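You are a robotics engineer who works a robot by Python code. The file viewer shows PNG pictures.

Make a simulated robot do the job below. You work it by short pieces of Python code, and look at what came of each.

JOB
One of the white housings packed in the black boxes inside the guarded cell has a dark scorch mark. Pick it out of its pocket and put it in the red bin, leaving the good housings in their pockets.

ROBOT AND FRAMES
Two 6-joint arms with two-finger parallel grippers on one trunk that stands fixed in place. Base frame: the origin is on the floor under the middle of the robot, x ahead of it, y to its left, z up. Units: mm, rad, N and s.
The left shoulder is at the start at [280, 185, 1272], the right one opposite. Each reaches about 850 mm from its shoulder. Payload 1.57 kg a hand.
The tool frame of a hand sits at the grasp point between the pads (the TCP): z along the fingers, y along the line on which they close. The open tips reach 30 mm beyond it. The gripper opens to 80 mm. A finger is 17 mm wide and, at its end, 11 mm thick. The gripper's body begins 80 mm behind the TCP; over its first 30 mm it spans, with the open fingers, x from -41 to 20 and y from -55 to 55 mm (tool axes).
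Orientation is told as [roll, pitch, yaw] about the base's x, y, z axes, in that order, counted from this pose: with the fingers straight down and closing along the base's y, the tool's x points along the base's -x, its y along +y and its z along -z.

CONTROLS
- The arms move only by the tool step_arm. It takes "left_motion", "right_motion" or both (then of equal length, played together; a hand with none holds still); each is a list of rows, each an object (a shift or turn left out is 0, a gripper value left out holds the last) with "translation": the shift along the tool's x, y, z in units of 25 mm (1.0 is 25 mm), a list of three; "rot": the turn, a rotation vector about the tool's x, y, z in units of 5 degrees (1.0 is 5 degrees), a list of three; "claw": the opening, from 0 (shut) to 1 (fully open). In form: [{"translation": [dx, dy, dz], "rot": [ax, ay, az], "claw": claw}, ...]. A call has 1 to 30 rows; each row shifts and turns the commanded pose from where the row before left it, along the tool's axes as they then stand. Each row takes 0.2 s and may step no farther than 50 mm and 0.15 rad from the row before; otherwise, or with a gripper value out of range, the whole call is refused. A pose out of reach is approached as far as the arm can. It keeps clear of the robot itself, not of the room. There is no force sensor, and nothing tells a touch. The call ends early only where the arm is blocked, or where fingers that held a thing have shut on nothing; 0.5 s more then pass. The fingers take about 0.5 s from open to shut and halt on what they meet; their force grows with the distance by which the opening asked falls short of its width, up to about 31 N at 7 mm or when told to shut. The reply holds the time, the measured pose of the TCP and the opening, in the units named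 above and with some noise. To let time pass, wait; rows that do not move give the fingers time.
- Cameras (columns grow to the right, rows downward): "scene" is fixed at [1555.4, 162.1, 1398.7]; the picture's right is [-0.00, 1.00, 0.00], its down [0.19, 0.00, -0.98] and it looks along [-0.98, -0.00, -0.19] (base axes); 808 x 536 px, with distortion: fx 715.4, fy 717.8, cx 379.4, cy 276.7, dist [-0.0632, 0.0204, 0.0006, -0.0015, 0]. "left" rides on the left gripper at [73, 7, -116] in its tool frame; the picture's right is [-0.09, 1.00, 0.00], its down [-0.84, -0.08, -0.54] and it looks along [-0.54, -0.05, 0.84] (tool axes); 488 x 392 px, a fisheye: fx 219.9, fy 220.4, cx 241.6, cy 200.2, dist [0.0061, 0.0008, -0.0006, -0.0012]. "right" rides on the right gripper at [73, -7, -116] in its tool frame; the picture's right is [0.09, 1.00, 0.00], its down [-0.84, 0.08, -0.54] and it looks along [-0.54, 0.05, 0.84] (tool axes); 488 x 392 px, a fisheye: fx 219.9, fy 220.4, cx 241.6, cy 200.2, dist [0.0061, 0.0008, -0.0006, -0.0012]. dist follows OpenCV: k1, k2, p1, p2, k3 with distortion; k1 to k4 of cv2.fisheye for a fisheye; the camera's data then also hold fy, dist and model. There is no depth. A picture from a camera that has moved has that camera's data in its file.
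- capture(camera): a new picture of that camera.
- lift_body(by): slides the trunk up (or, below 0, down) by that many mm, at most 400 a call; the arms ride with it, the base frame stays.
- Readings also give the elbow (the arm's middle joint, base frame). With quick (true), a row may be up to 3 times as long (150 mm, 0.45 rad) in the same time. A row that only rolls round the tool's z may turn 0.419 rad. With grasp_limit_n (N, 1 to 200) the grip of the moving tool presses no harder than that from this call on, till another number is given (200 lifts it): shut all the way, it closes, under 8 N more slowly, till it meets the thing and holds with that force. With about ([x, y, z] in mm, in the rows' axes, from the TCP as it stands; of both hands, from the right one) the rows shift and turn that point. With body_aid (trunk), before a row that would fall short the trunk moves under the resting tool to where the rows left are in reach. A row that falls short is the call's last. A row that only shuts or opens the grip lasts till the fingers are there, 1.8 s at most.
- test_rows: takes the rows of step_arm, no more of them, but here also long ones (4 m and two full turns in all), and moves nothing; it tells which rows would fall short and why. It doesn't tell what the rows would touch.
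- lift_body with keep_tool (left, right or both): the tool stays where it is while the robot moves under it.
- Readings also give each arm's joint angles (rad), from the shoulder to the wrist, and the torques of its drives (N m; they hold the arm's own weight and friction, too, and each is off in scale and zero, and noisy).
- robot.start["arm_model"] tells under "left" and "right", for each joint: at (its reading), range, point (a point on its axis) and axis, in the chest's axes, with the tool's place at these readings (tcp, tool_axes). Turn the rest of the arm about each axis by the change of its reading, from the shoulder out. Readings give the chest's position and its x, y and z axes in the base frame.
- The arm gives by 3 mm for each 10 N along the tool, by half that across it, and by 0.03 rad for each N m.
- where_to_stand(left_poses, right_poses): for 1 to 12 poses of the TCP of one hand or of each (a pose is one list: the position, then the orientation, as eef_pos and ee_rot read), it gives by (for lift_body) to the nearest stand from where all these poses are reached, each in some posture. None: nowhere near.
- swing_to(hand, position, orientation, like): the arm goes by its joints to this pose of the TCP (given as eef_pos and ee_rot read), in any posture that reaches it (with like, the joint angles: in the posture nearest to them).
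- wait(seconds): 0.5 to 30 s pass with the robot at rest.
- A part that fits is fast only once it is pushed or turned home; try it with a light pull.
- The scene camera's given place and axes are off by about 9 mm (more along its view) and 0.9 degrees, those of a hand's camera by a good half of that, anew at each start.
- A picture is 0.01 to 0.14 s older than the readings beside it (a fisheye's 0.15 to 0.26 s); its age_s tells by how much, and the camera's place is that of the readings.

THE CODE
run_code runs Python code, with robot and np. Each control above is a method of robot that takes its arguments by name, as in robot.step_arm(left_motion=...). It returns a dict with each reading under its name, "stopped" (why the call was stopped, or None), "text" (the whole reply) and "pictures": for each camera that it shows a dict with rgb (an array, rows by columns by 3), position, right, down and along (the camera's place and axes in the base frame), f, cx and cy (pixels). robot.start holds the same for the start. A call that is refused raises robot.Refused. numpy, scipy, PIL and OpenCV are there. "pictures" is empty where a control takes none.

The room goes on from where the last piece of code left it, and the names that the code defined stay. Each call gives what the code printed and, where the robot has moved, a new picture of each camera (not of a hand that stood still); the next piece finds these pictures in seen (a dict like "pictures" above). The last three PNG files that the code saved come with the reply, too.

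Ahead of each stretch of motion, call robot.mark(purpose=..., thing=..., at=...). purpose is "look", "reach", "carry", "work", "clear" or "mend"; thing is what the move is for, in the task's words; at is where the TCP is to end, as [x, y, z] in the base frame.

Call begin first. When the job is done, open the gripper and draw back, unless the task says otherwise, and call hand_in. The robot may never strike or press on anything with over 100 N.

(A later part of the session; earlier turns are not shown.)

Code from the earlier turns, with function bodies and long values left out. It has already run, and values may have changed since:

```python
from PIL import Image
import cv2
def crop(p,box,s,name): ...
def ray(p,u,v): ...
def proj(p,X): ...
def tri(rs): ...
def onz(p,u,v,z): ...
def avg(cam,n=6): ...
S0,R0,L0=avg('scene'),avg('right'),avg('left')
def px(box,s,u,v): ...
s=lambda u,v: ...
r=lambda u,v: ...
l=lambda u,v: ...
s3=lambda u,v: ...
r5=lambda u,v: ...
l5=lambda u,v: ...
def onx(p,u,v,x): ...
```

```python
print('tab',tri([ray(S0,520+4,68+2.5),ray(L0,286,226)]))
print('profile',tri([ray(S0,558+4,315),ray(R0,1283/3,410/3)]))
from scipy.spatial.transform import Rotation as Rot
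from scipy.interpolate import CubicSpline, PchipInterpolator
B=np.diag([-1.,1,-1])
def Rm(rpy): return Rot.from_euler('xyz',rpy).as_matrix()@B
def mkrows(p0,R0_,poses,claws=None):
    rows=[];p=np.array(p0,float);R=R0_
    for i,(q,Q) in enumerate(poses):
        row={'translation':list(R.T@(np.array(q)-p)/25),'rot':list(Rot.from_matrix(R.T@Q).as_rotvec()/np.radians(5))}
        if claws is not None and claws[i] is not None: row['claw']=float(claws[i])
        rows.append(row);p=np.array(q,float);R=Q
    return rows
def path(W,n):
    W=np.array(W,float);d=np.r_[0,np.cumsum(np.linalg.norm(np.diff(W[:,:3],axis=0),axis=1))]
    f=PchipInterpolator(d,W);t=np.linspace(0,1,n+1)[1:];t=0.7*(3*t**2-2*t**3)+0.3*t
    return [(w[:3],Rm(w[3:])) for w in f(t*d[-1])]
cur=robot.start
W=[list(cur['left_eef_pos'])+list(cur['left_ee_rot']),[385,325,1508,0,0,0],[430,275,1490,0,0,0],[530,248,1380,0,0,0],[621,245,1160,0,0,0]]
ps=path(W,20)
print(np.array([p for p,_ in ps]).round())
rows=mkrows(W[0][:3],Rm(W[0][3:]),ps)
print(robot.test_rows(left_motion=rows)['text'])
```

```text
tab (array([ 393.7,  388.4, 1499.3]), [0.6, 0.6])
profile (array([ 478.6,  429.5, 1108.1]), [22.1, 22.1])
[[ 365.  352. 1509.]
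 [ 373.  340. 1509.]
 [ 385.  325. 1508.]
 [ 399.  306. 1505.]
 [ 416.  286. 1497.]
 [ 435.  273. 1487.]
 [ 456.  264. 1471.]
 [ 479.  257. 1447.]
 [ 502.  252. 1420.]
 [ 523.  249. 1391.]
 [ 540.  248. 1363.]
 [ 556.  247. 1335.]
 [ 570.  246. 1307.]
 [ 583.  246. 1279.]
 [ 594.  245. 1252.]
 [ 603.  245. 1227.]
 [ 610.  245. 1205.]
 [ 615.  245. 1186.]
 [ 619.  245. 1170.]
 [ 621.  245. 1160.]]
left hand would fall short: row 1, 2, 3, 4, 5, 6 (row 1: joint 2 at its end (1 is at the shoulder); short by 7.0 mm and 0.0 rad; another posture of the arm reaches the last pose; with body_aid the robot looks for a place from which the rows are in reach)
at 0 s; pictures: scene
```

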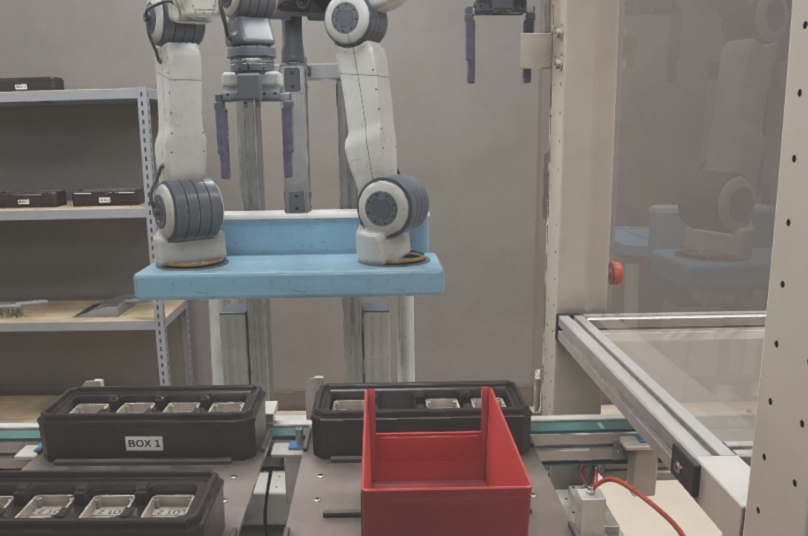

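```python
def pol(r,a,z): return [280+r*np.cos(a),185+r*np.sin(a),z]
p0=np.array(cur['left_eef_pos']);a0=np.arctan2(p0[1]-185,p0[0]-280)
pre=[pol(193,a0-.008,1509),pol(193.3,a0-.022,1509),pol(193.6,a0-.048,1509),pol(194,a0-.09,1509),pol(194.5,a0-.16,1509),pol(195,a0-.26,1509),pol(198,a0-.38,1506),pol(205,a0-.52,1494),pol(218,a0-.66,1470)]
print(np.round(pre))
rest=[[497,270,1438],[520,259,1402],[541,252,1363],[560,248,1324],[577,246,1286],[592,245,1250],[604,245,1217],[613,245,1188],[618,245,1164],[620,245,1148],[621,245,1140]]
ps=[(np.array(p,float),Rm([0,0,0])) for p in pre+rest]
rows=mkrows(p0,Rm(cur['left_ee_rot']),ps,[0.25]*len(ps))
t=robot.test_rows(left_motion=rows)['text'];print(t)
if 'short' not in t:
    robot.mark(purpose='reach',thing='white housing with the scorch mark',at=[621,245,1140])
    cur=robot.step_arm(left_motion=rows);print(cur['text'])
```

```text
[[ 361.  360. 1509.]
 [ 363.  360. 1509.]
 [ 368.  358. 1509.]
 [ 375.  354. 1509.]
 [ 387.  347. 1509.]
 [ 403.  336. 1509.]
 [ 422.  323. 1506.]
 [ 446.  305. 1494.]
 [ 473.  287. 1470.]]
every row is in reach
time: 1.6
left_eef_pos: [365.7, 359.1, 1508.8]
left_ee_rot: [-0.007, -0.002, 0.011]
left_finger_gap: 20.6
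left_joint angles: [1.089, -0.307, 0.0, 1.513, 0.002, 1.939, -1.079]
left_joint torques: [-6.36, -0.32, -0.05, -5.38, 0.09, -0.25, -0.04]
left_elbow: [247.8, 128.8, 1598.0]
right_eef_pos: [510.2, -17.6, 1371.8]
right_ee_rot: [-0.001, -0.003, -0.002]
right_finger_gap: 80.0
right_joint angles: [-0.614, -0.126, 0.0, 1.843, 0.0, 1.424, 0.616]
right_joint torques: [-0.59, -5.13, 0.09, -5.18, 0.01, -0.08, 0.07]
right_elbow: [273.6, -186.3, 1602.2]
left joints allow a turn about the tool's z of: [1.92, -4.014]
trunk travel left (down, up): [-867.0, 123.0]
chest position: [276.2, 1.9, 1271.4]
chest axes: [[1.0, 0.0007, 0.0031], [-0.0007, 1.0, -0.0013], [-0.0031, 0.0013, 1.0]]
stopped in row 6 (left hand): the arm was blocked; the commanded pose is now the measured one
at 2 s; pictures: scene, right, left
```

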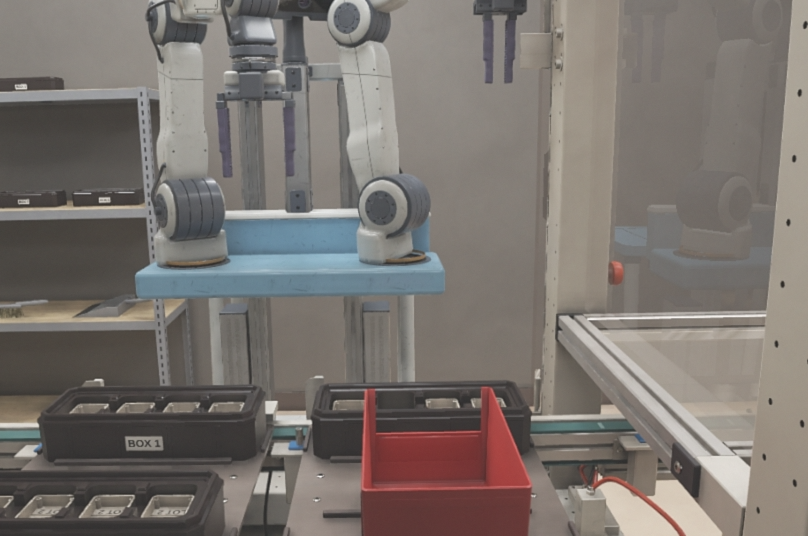

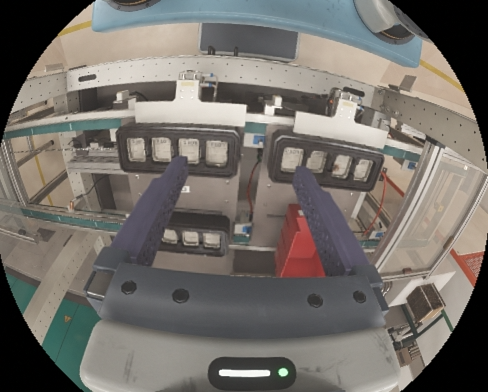

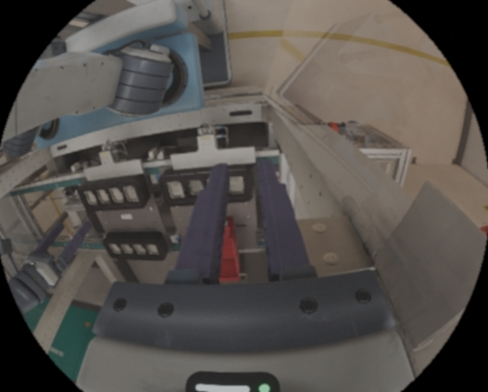

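```python
S1,R1,L1=seen['scene'],seen['right'],seen['left']
def enh(p,box,s,name,lo=1,hi=99):
    a=p['rgb'][box[1]:box[3],box[0]:box[2]].astype(float);l,h=np.percentile(a,[lo,hi]);a=np.clip((a-l)/(h-l),0,1)*255
    im=Image.fromarray(a.astype(np.uint8));im.resize((im.width*s,im.height*s),Image.BICUBIC).save(name)
enh(L1,(240,40,488,392),4,'a.png')
enh(S0,(420,0,808,330),4,'b.png')
enh(R0,(340,30,488,300),5,'c.png')
print('platform +y front top',tri([ray(S0,444+4,268),ray(R0,1255/3,195/3),ray(L0,603/3,335/3)]))
print('sill +y',tri([ray(R0,1062/3,272/3),ray(L0,720/3,345/3)]))
print('clamp',tri([ray(R0,1043/3,312/3),ray(L0,617/3,420/3)]))
print('post foot',tri([ray(R0,1135/3,260/3),ray(L0,780/3,315/3)]))
```

```text
platform +y front top (array([ 354. ,  271.6, 1169.1]), [8.0, 9.7, 3.3])
sill +y (array([436.5, 340.8, 798.4]), [6.3, 6.3])
clamp (array([472.6, 234.9, 976.7]), [2.6, 2.6])
post foot (array([399.8, 415.8, 823.6]), [7.1, 7.1])
at 2 s; pictures: a.png, b.png, c.png
```

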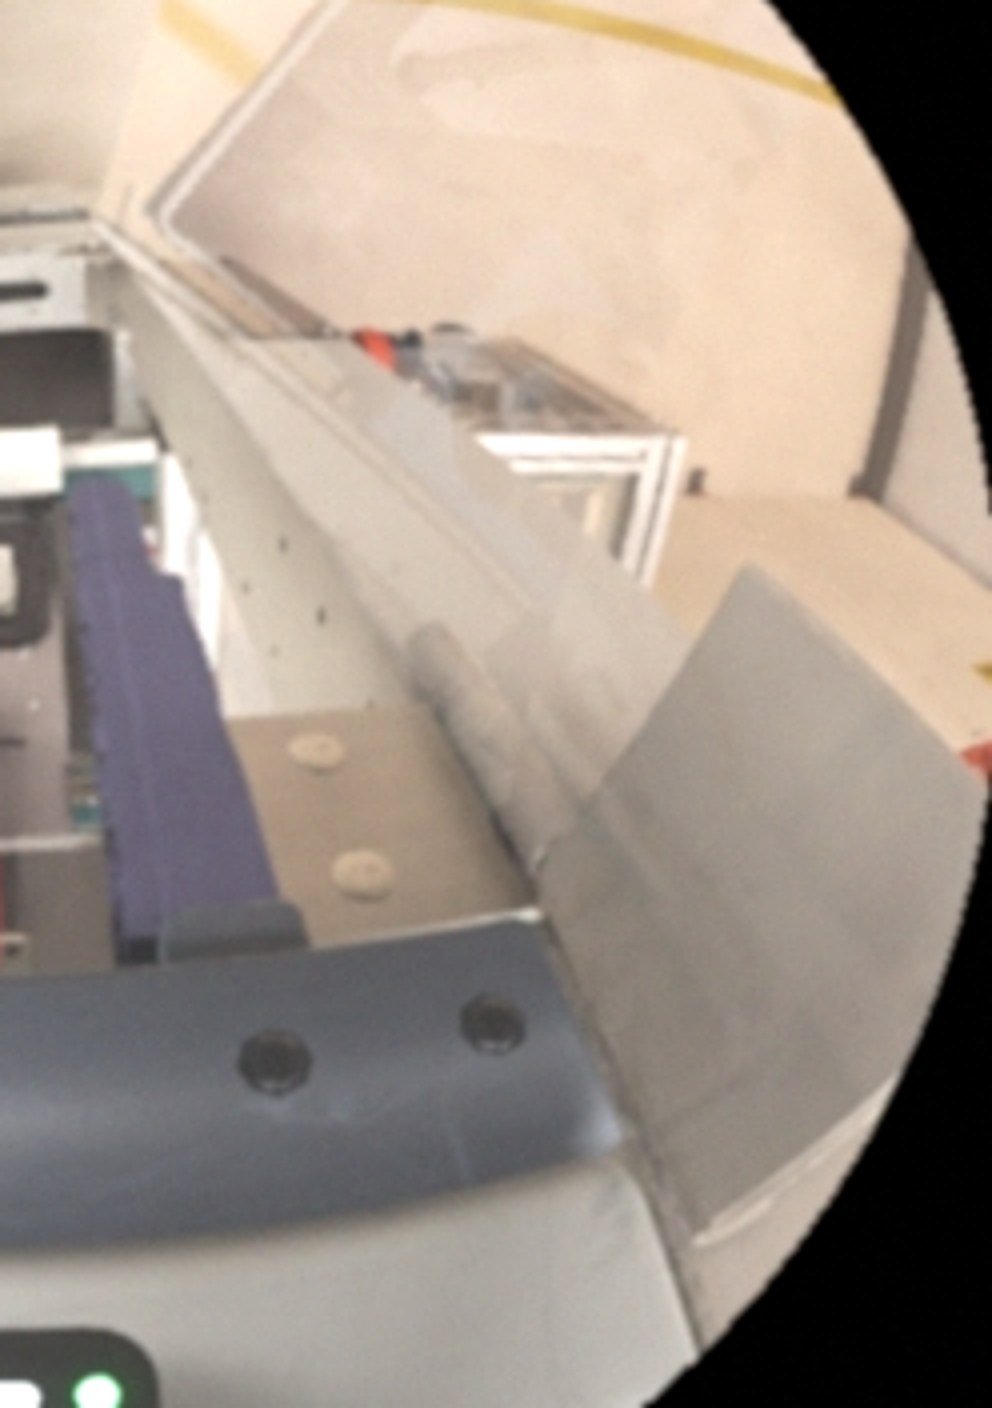

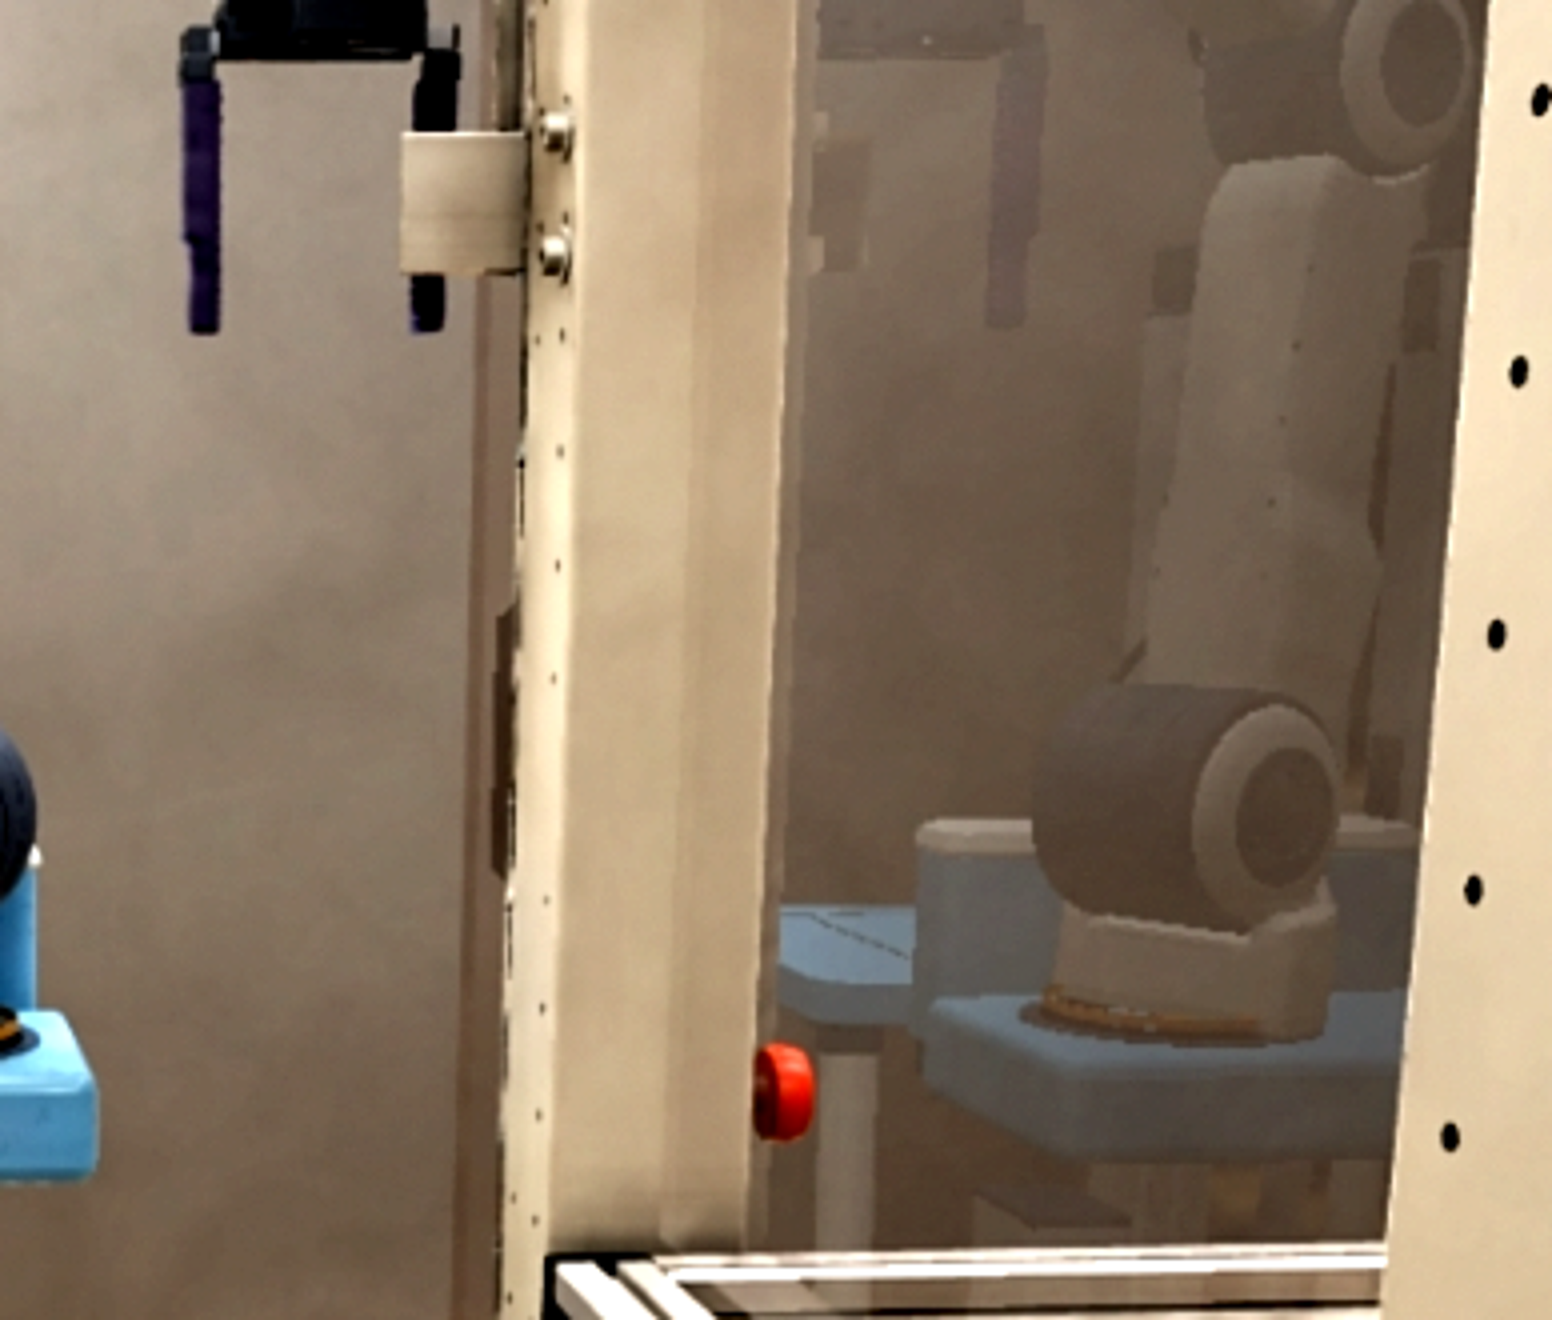

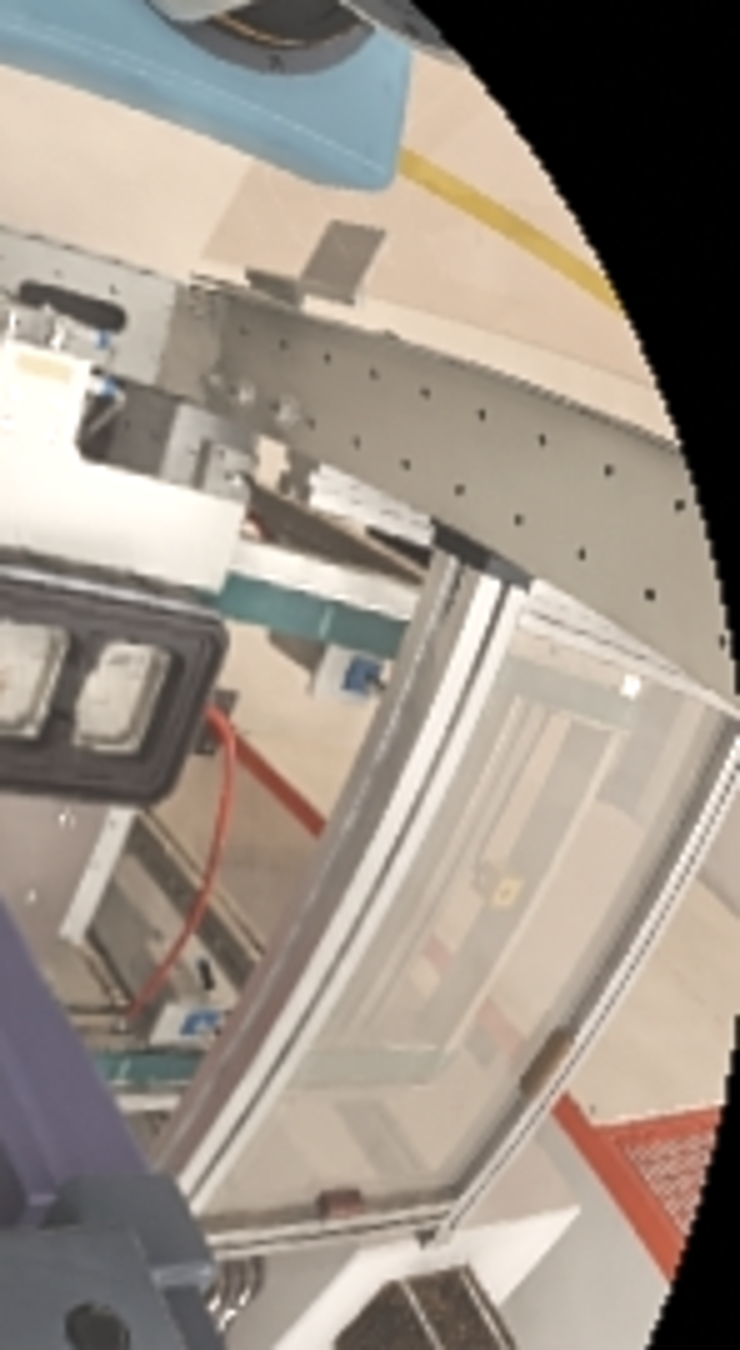

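```python
p0=np.array(cur['left_eef_pos'])
ps=[(np.array(p,float),Rm([0,0,0])) for p in [[357,363,1509],[347,366.5,1509]]]
rows=mkrows(p0,Rm(cur['left_ee_rot']),ps)
t=robot.test_rows(left_motion=rows)['text'];print(t)
if 'short' not in t:
    robot.mark(purpose='mend',thing='back off from the front of the guarded cell',at=[347,366,1509])
    cur=robot.step_arm(left_motion=rows);print(cur['text'])
```

```text
every row is in reach
time: 2.6
left_eef_pos: [350.0, 366.5, 1508.4]
left_ee_rot: [0.002, 0.003, 0.003]
left_finger_gap: 20.6
left_joint angles: [1.197, -0.309, 0.0, 1.513, -0.003, 1.937, -1.197]
left_joint torques: [0.25, -0.94, -0.04, -4.86, 0.12, 0.06, -0.06]
left_elbow: [257.9, 124.8, 1594.5]
right_eef_pos: [514.0, -18.6, 1368.3]
right_ee_rot: [0.0, 0.001, 0.001]
right_finger_gap: 80.0
right_joint angles: [-0.62, -0.126, 0.0, 1.843, 0.0, 1.424, 0.618]
right_joint torques: [-0.1, -5.46, 0.1, -5.48, 0.0, -0.01, 0.03]
right_elbow: [273.6, -186.3, 1602.2]
left joints allow a turn about the tool's z of: [1.745, -4.189]
trunk travel left (down, up): [-867.0, 123.0]
chest position: [279.7, 0.4, 1271.1]
chest axes: [[1.0, -0.0004, 0.0], [0.0004, 1.0, -0.0001], [0.0, 0.0001, 1.0]]
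at 3 s; pictures: scene, right, left
```

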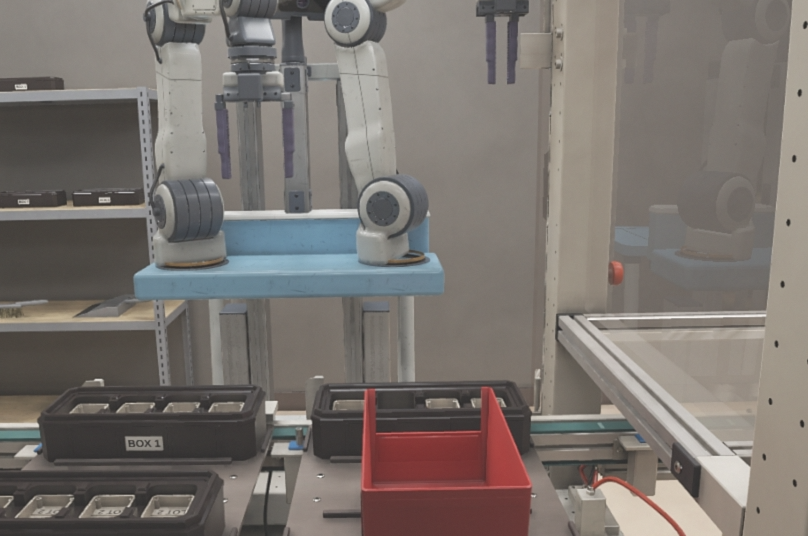

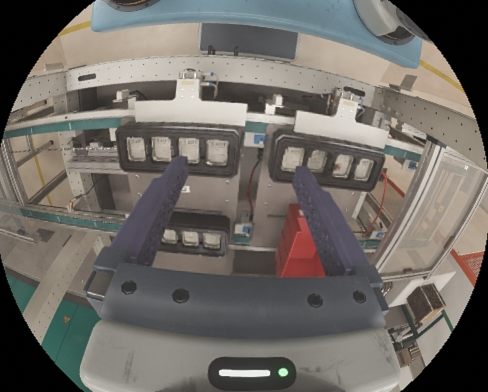

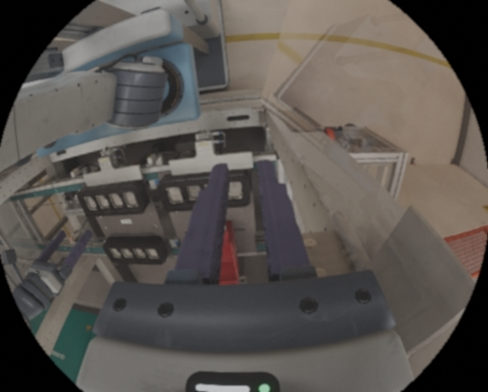

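```python
S2,L2=avg('scene'),avg('left')
l4=lambda u,v: px((240,40),4,u,v)
for z in [1496,1499,1502]:
    print(z,onz(L1,*l4(235,722),z),onz(L1,*l4(425,705),z),onz(L1,*l4(480,921),z+53),onz(L1,*l4(545,912),z+53))
print('hinge',onz(L1,*l4(425,630),1500),onz(L1,*l4(555,850),1550),onz(L1,*l4(750,565),1550))
enh(L2,(240,40,488,392),4,'a.png')
enh(S2,(200,0,600,120),4,'b.png')
enh(L0,(0,210,110,330),8,'c.png')
```

```text
1496 [ 395.6  398.1 1496. ] [ 395.5  437.4 1496. ] [ 395.9  427.1 1549. ] [ 396.7  439.4 1549. ]
1499 [ 393.2  397.3 1499. ] [ 393.1  435.7 1499. ] [ 391.7  424.6 1552. ] [ 392.5  436.4 1552. ]
1502 [ 390.8  396.5 1502. ] [ 390.7  433.9 1502. ] [ 387.5  422.1 1555. ] [ 388.3  433.4 1555. ]
hinge [ 375.2  431.7 1500. ] [ 380.7  434.7 1550. ] [ 335.6  451.6 1550. ]
at 3 s; pictures: a.png, b.png, c.png
```

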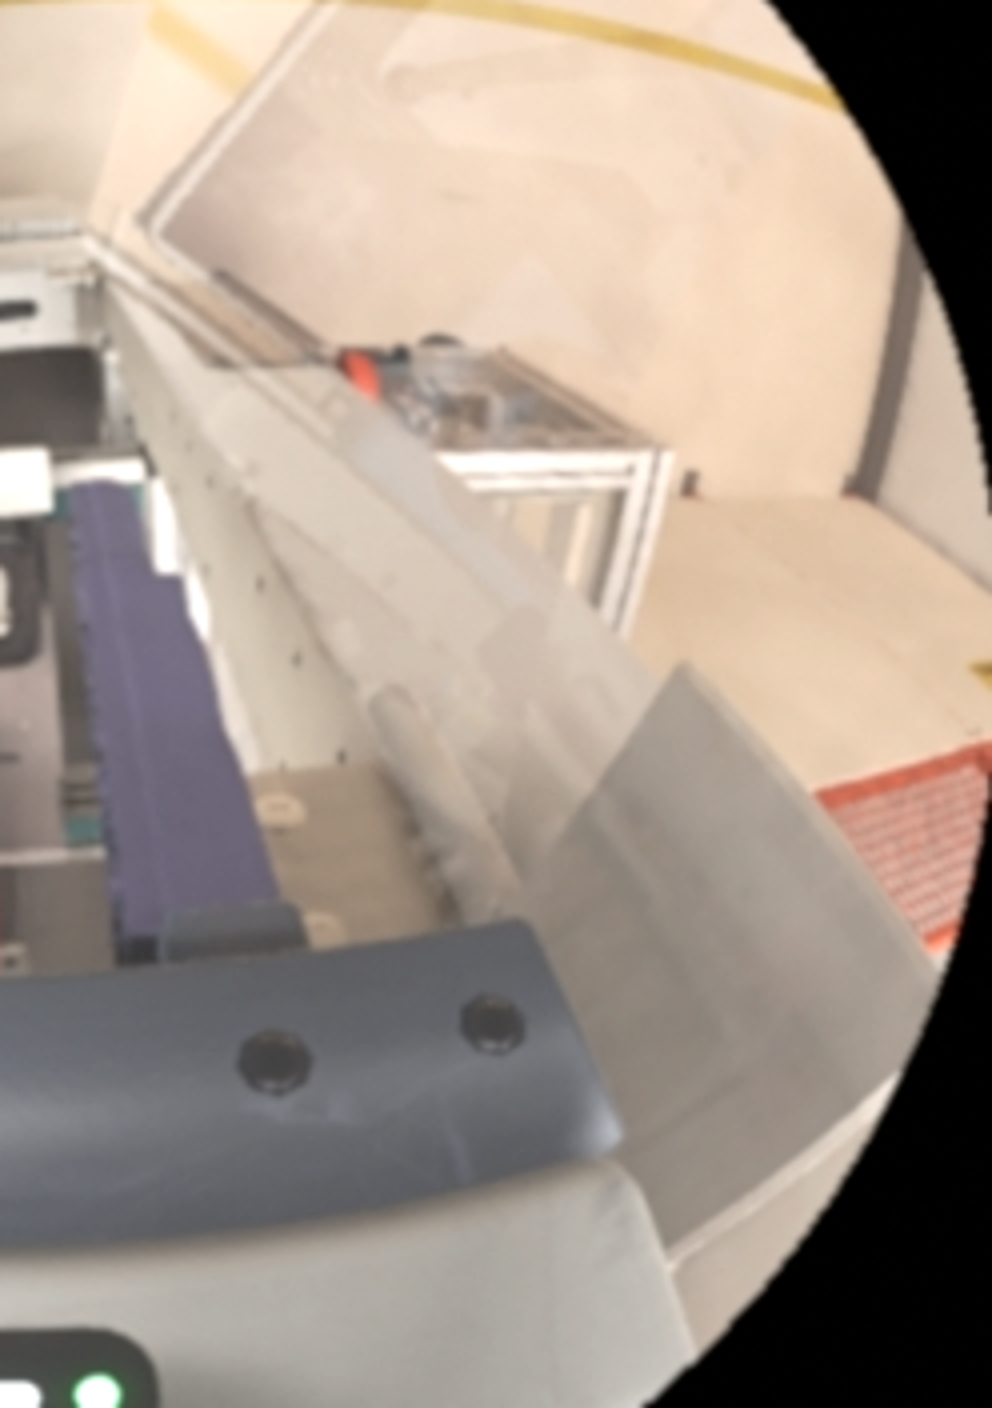

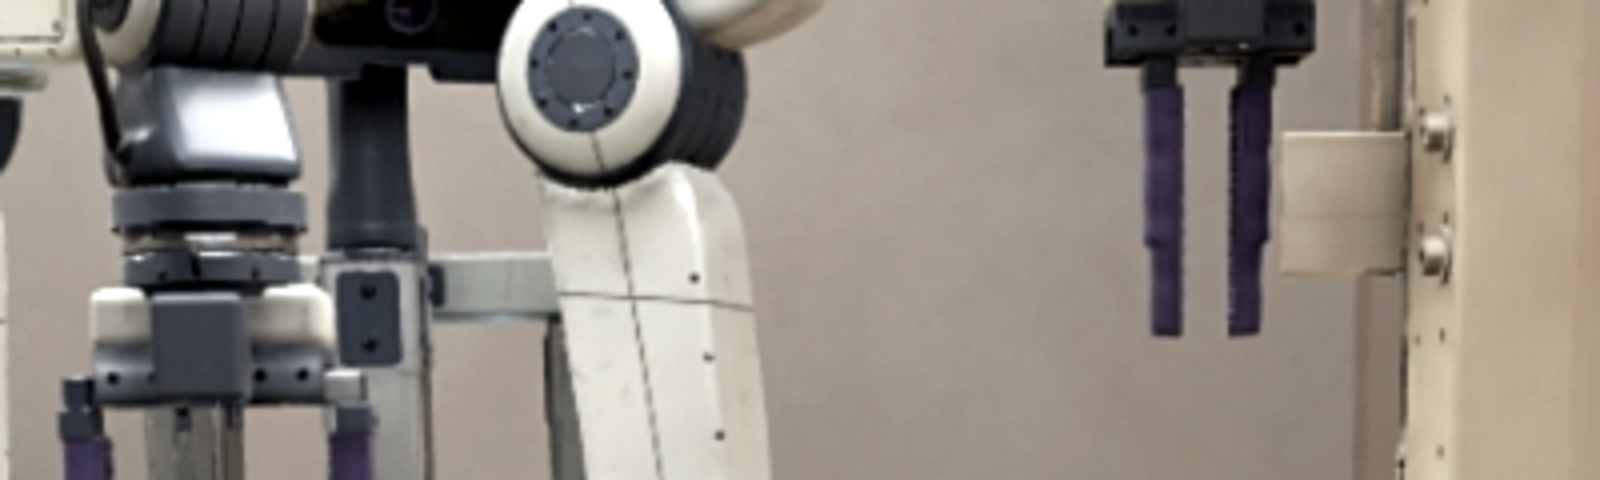

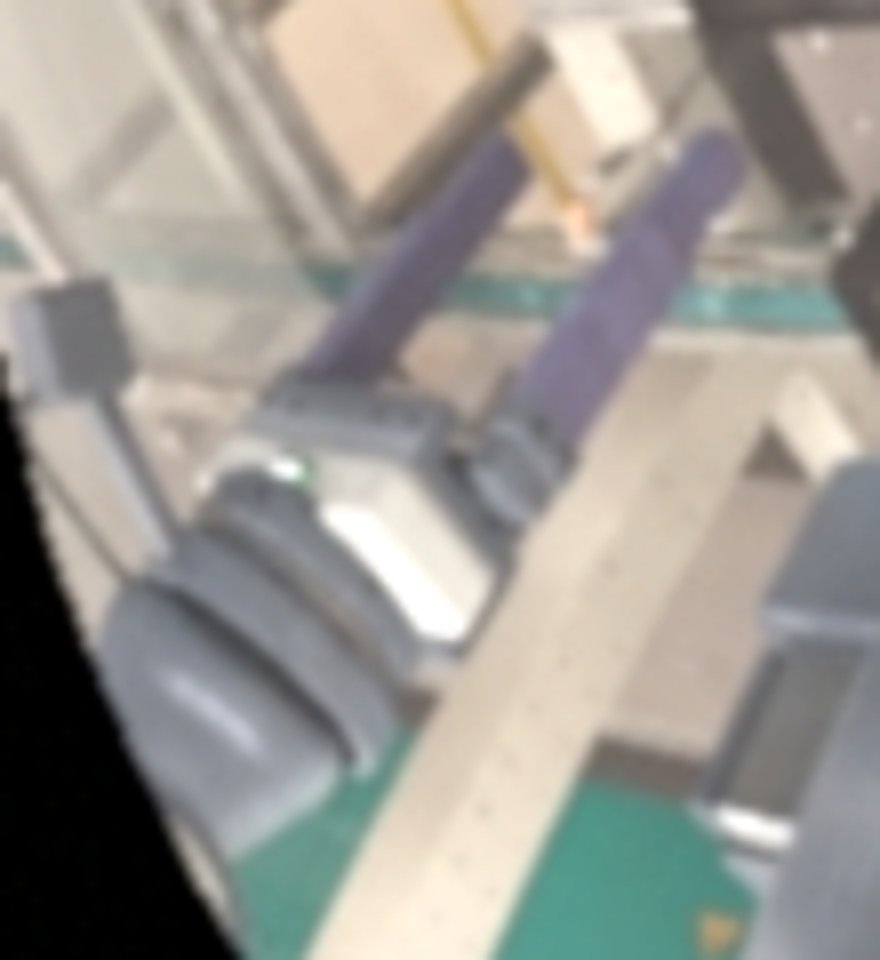

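```python
robot.mark(purpose='reach',thing='white housing with the scorch mark (down to the height of the cell opening)',at=[350,366,1313])
cur=robot.lift_body(by=-195);print(cur['text'])
S3=avg('scene',4);enh(S3,(330,0,600,230),5,'a.png')
```

```text
time: 5.6
left_eef_pos: [350.3, 364.9, 1313.8]
left_ee_rot: [0.002, 0.003, 0.002]
left_finger_gap: 20.6
left_joint angles: [1.19, -0.309, 0.0, 1.513, -0.005, 1.937, -1.192]
left_joint torques: [0.0, -1.72, -0.05, -4.19, 0.03, -0.12, 0.0]
left_elbow: [253.2, 123.7, 1401.0]
right_eef_pos: [515.7, -17.6, 1174.7]
right_ee_rot: [0.0, 0.001, 0.0]
right_finger_gap: 80.0
right_joint angles: [-0.616, -0.124, 0.0, 1.841, 0.0, 1.424, 0.616]
right_joint torques: [-0.18, -5.13, 0.13, -5.18, 0.02, -0.08, 0.03]
right_elbow: [277.6, -191.1, 1405.2]
trunk travel left (down, up): [-672.0, 318.0]
chest position: [279.7, 0.0, 1077.5]
chest axes: [[1.0, 0.0, -0.0001], [0.0, 1.0, 0.0], [0.0001, 0.0, 1.0]]
at 6 s; pictures: scene, right, left, a.png
```

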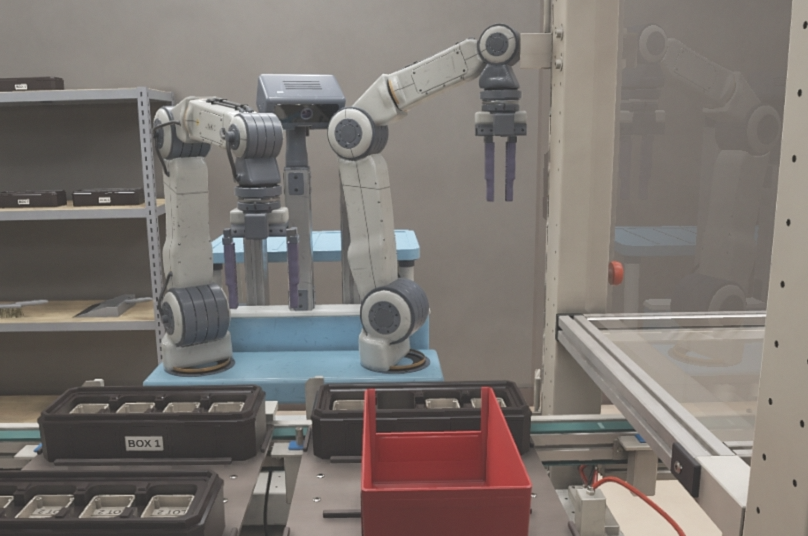

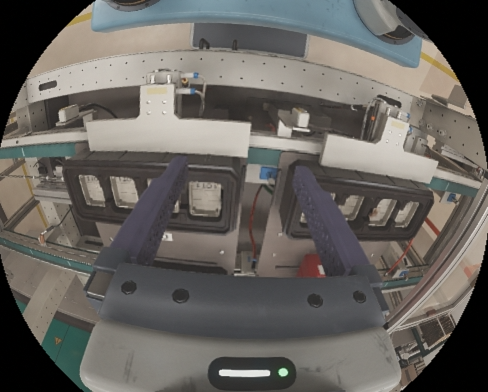

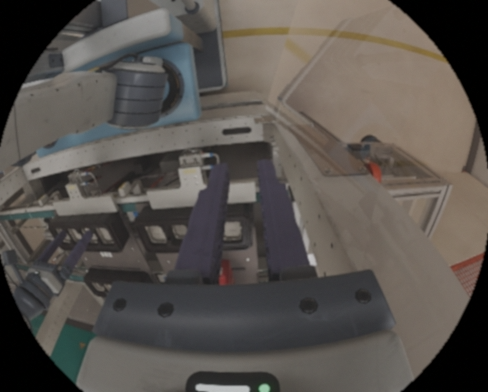

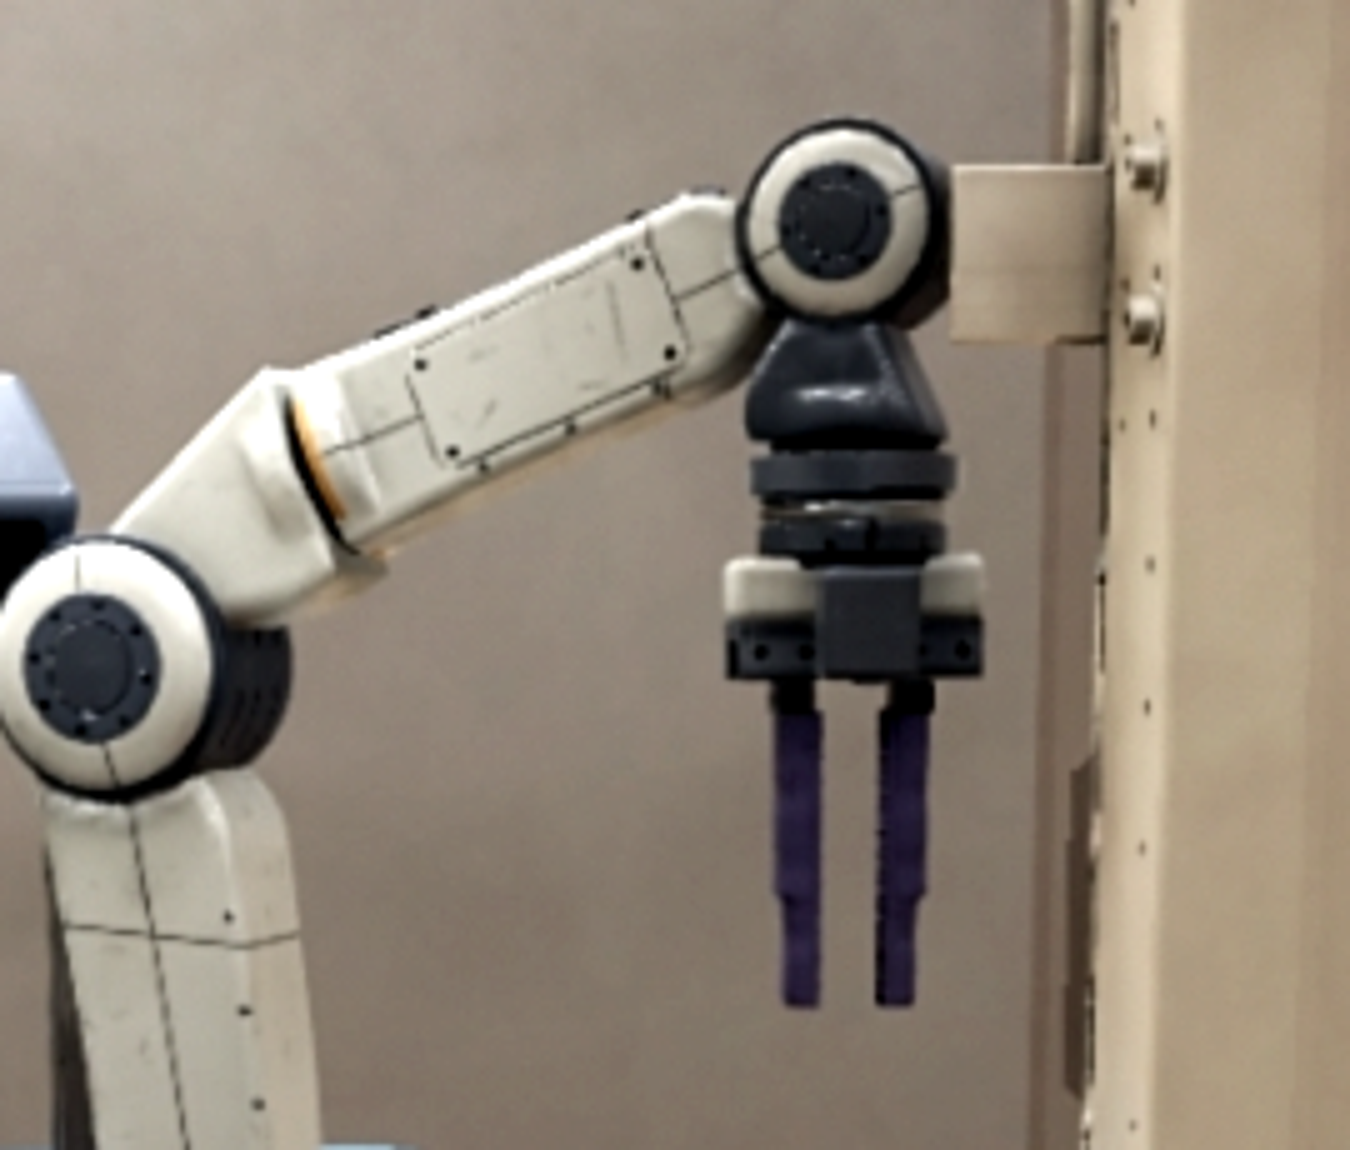

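```python
M=robot.start['arm_model']['left']
def fk(q,chest):
    R=np.eye(3);t=np.zeros(3);pts=[];axs=[]
    for i in range(7):
        p=np.array(M['point'][i]);a=np.array(M['axis'][i])
        pts.append(R@p+t+chest);axs.append(R@a)
        if np.linalg.norm(a)>0:
            Ri=Rot.from_rotvec(a/np.linalg.norm(a)*(q[i]-M['at'][i])).as_matrix()
            t=t+R@(p-Ri@p);R=R@Ri
    return R@np.array(M['tcp'])+t+chest,R@np.array(M['tool_axes']).T,pts,axs
chest=np.array(cur['chest position']);q0=np.array(cur['left_joint angles'])
T,R,pts,axs=fk(q0,chest);off=np.array(cur['left_eef_pos'])-T;print(T,off,pts[5])
J=[(1.18,-.306,1.47,1.975),(1.14,-.306,1.425,1.985),(1.06,-.306,1.42,1.985),(.94,-.306,1.42,1.985),(.80,-.305,1.425,1.985),(.65,-.29,1.46,1.96),(.52,-.26,1.54,1.86)]
ps=[]
for a,b,c,d in J:
    T,R,pts,axs=fk([a,b,0,c,0,d,-a],chest);R=Rot.from_matrix(R).as_matrix();ps.append((T+off,R))
    w=pts[5];v=np.array([394,388])-w[:2];ax=axs[5][:2];ra=np.array([np.cos(a),np.sin(a)])
    print((T+off).round(),w.round(),'gap',round(np.hypot(max(abs(v@ax)-40,0),max(abs(v@ra)-34,0)),1))
for p in [[492,266,1280],[524,255,1254],[554,249,1227],[580,246,1201],[600,245,1178],[613,245,1159],[619,245,1146],[621,245,1140]]: ps.append((np.array(p,float),Rm([0,0,0])))
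rows=mkrows(cur['left_eef_pos'],Rm(cur['left_ee_rot']),ps,[None]*8+[0.68]*7)
print(robot.test_rows(left_motion=rows)['text'])
```

```text
[ 350.43497053  364.78631539 1314.14732804] [-0.13497053  0.11368461 -0.34732804] [ 351.40048156  364.30183428 1539.1457348 ]
[ 351.  360. 1324.] [ 351.  359. 1550.] gap 8.9
[ 359.  358. 1336.] [ 355.  350. 1561.] gap 16.7
[ 372.  351. 1337.] [ 368.  343. 1562.] gap 18.3
[ 392.  339. 1337.] [ 386.  331. 1562.] gap 16.7
[ 412.  322. 1335.] [ 406.  316. 1561.] gap 21.5
[ 436.  304. 1324.] [ 434.  303. 1549.] gap 52.4
[ 470.  294. 1297.] [ 469.  294. 1522.] gap 79.4
every row is in reach
at 6 s; pictures: scene
```

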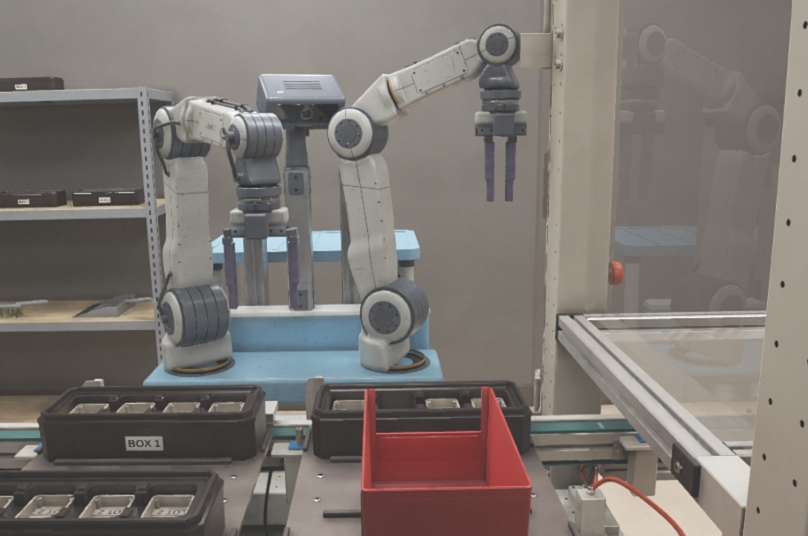

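```python
robot.mark(purpose='reach',thing='white housing with the scorch mark',at=[621,245,1140])
cur=robot.step_arm(left_motion=rows);print(cur['text'])
S4,L4,R4=avg('scene',4),avg('left'),avg('right',4)
enh(L4,(150,90,330,220),8,'a.png');enh(R4,(320,170,440,250),10,'b.png');enh(S4,(370,290,520,430),8,'c.png')
```

```text
time: 9.1
left_eef_pos: [620.3, 244.8, 1138.5]
left_ee_rot: [-0.003, -0.003, 0.001]
left_finger_gap: 54.1
left_joint angles: [0.173, 0.056, 0.0, 1.772, 0.003, 1.312, -0.175]
left_joint torques: [0.12, -5.84, -0.04, -4.92, 0.06, -0.1, -0.04]
left_elbow: [333.9, 196.4, 1400.5]
right_eef_pos: [514.6, -18.4, 1173.7]
right_ee_rot: [0.0, 0.001, 0.0]
right_finger_gap: 80.0
right_joint angles: [-0.616, -0.124, 0.0, 1.843, 0.0, 1.422, 0.616]
right_joint torques: [-0.19, -5.08, 0.11, -5.44, 0.03, 0.01, 0.03]
right_elbow: [277.6, -191.1, 1405.2]
left joints allow a turn about the tool's z of: [2.793, -3.142]
trunk travel left (down, up): [-672.0, 318.0]
chest position: [279.7, 0.0, 1077.5]
chest axes: [[1.0, 0.0, -0.0001], [0.0, 1.0, 0.0], [0.0001, 0.0, 1.0]]
at 9 s; pictures: scene, left, a.png, b.png, c.png
```

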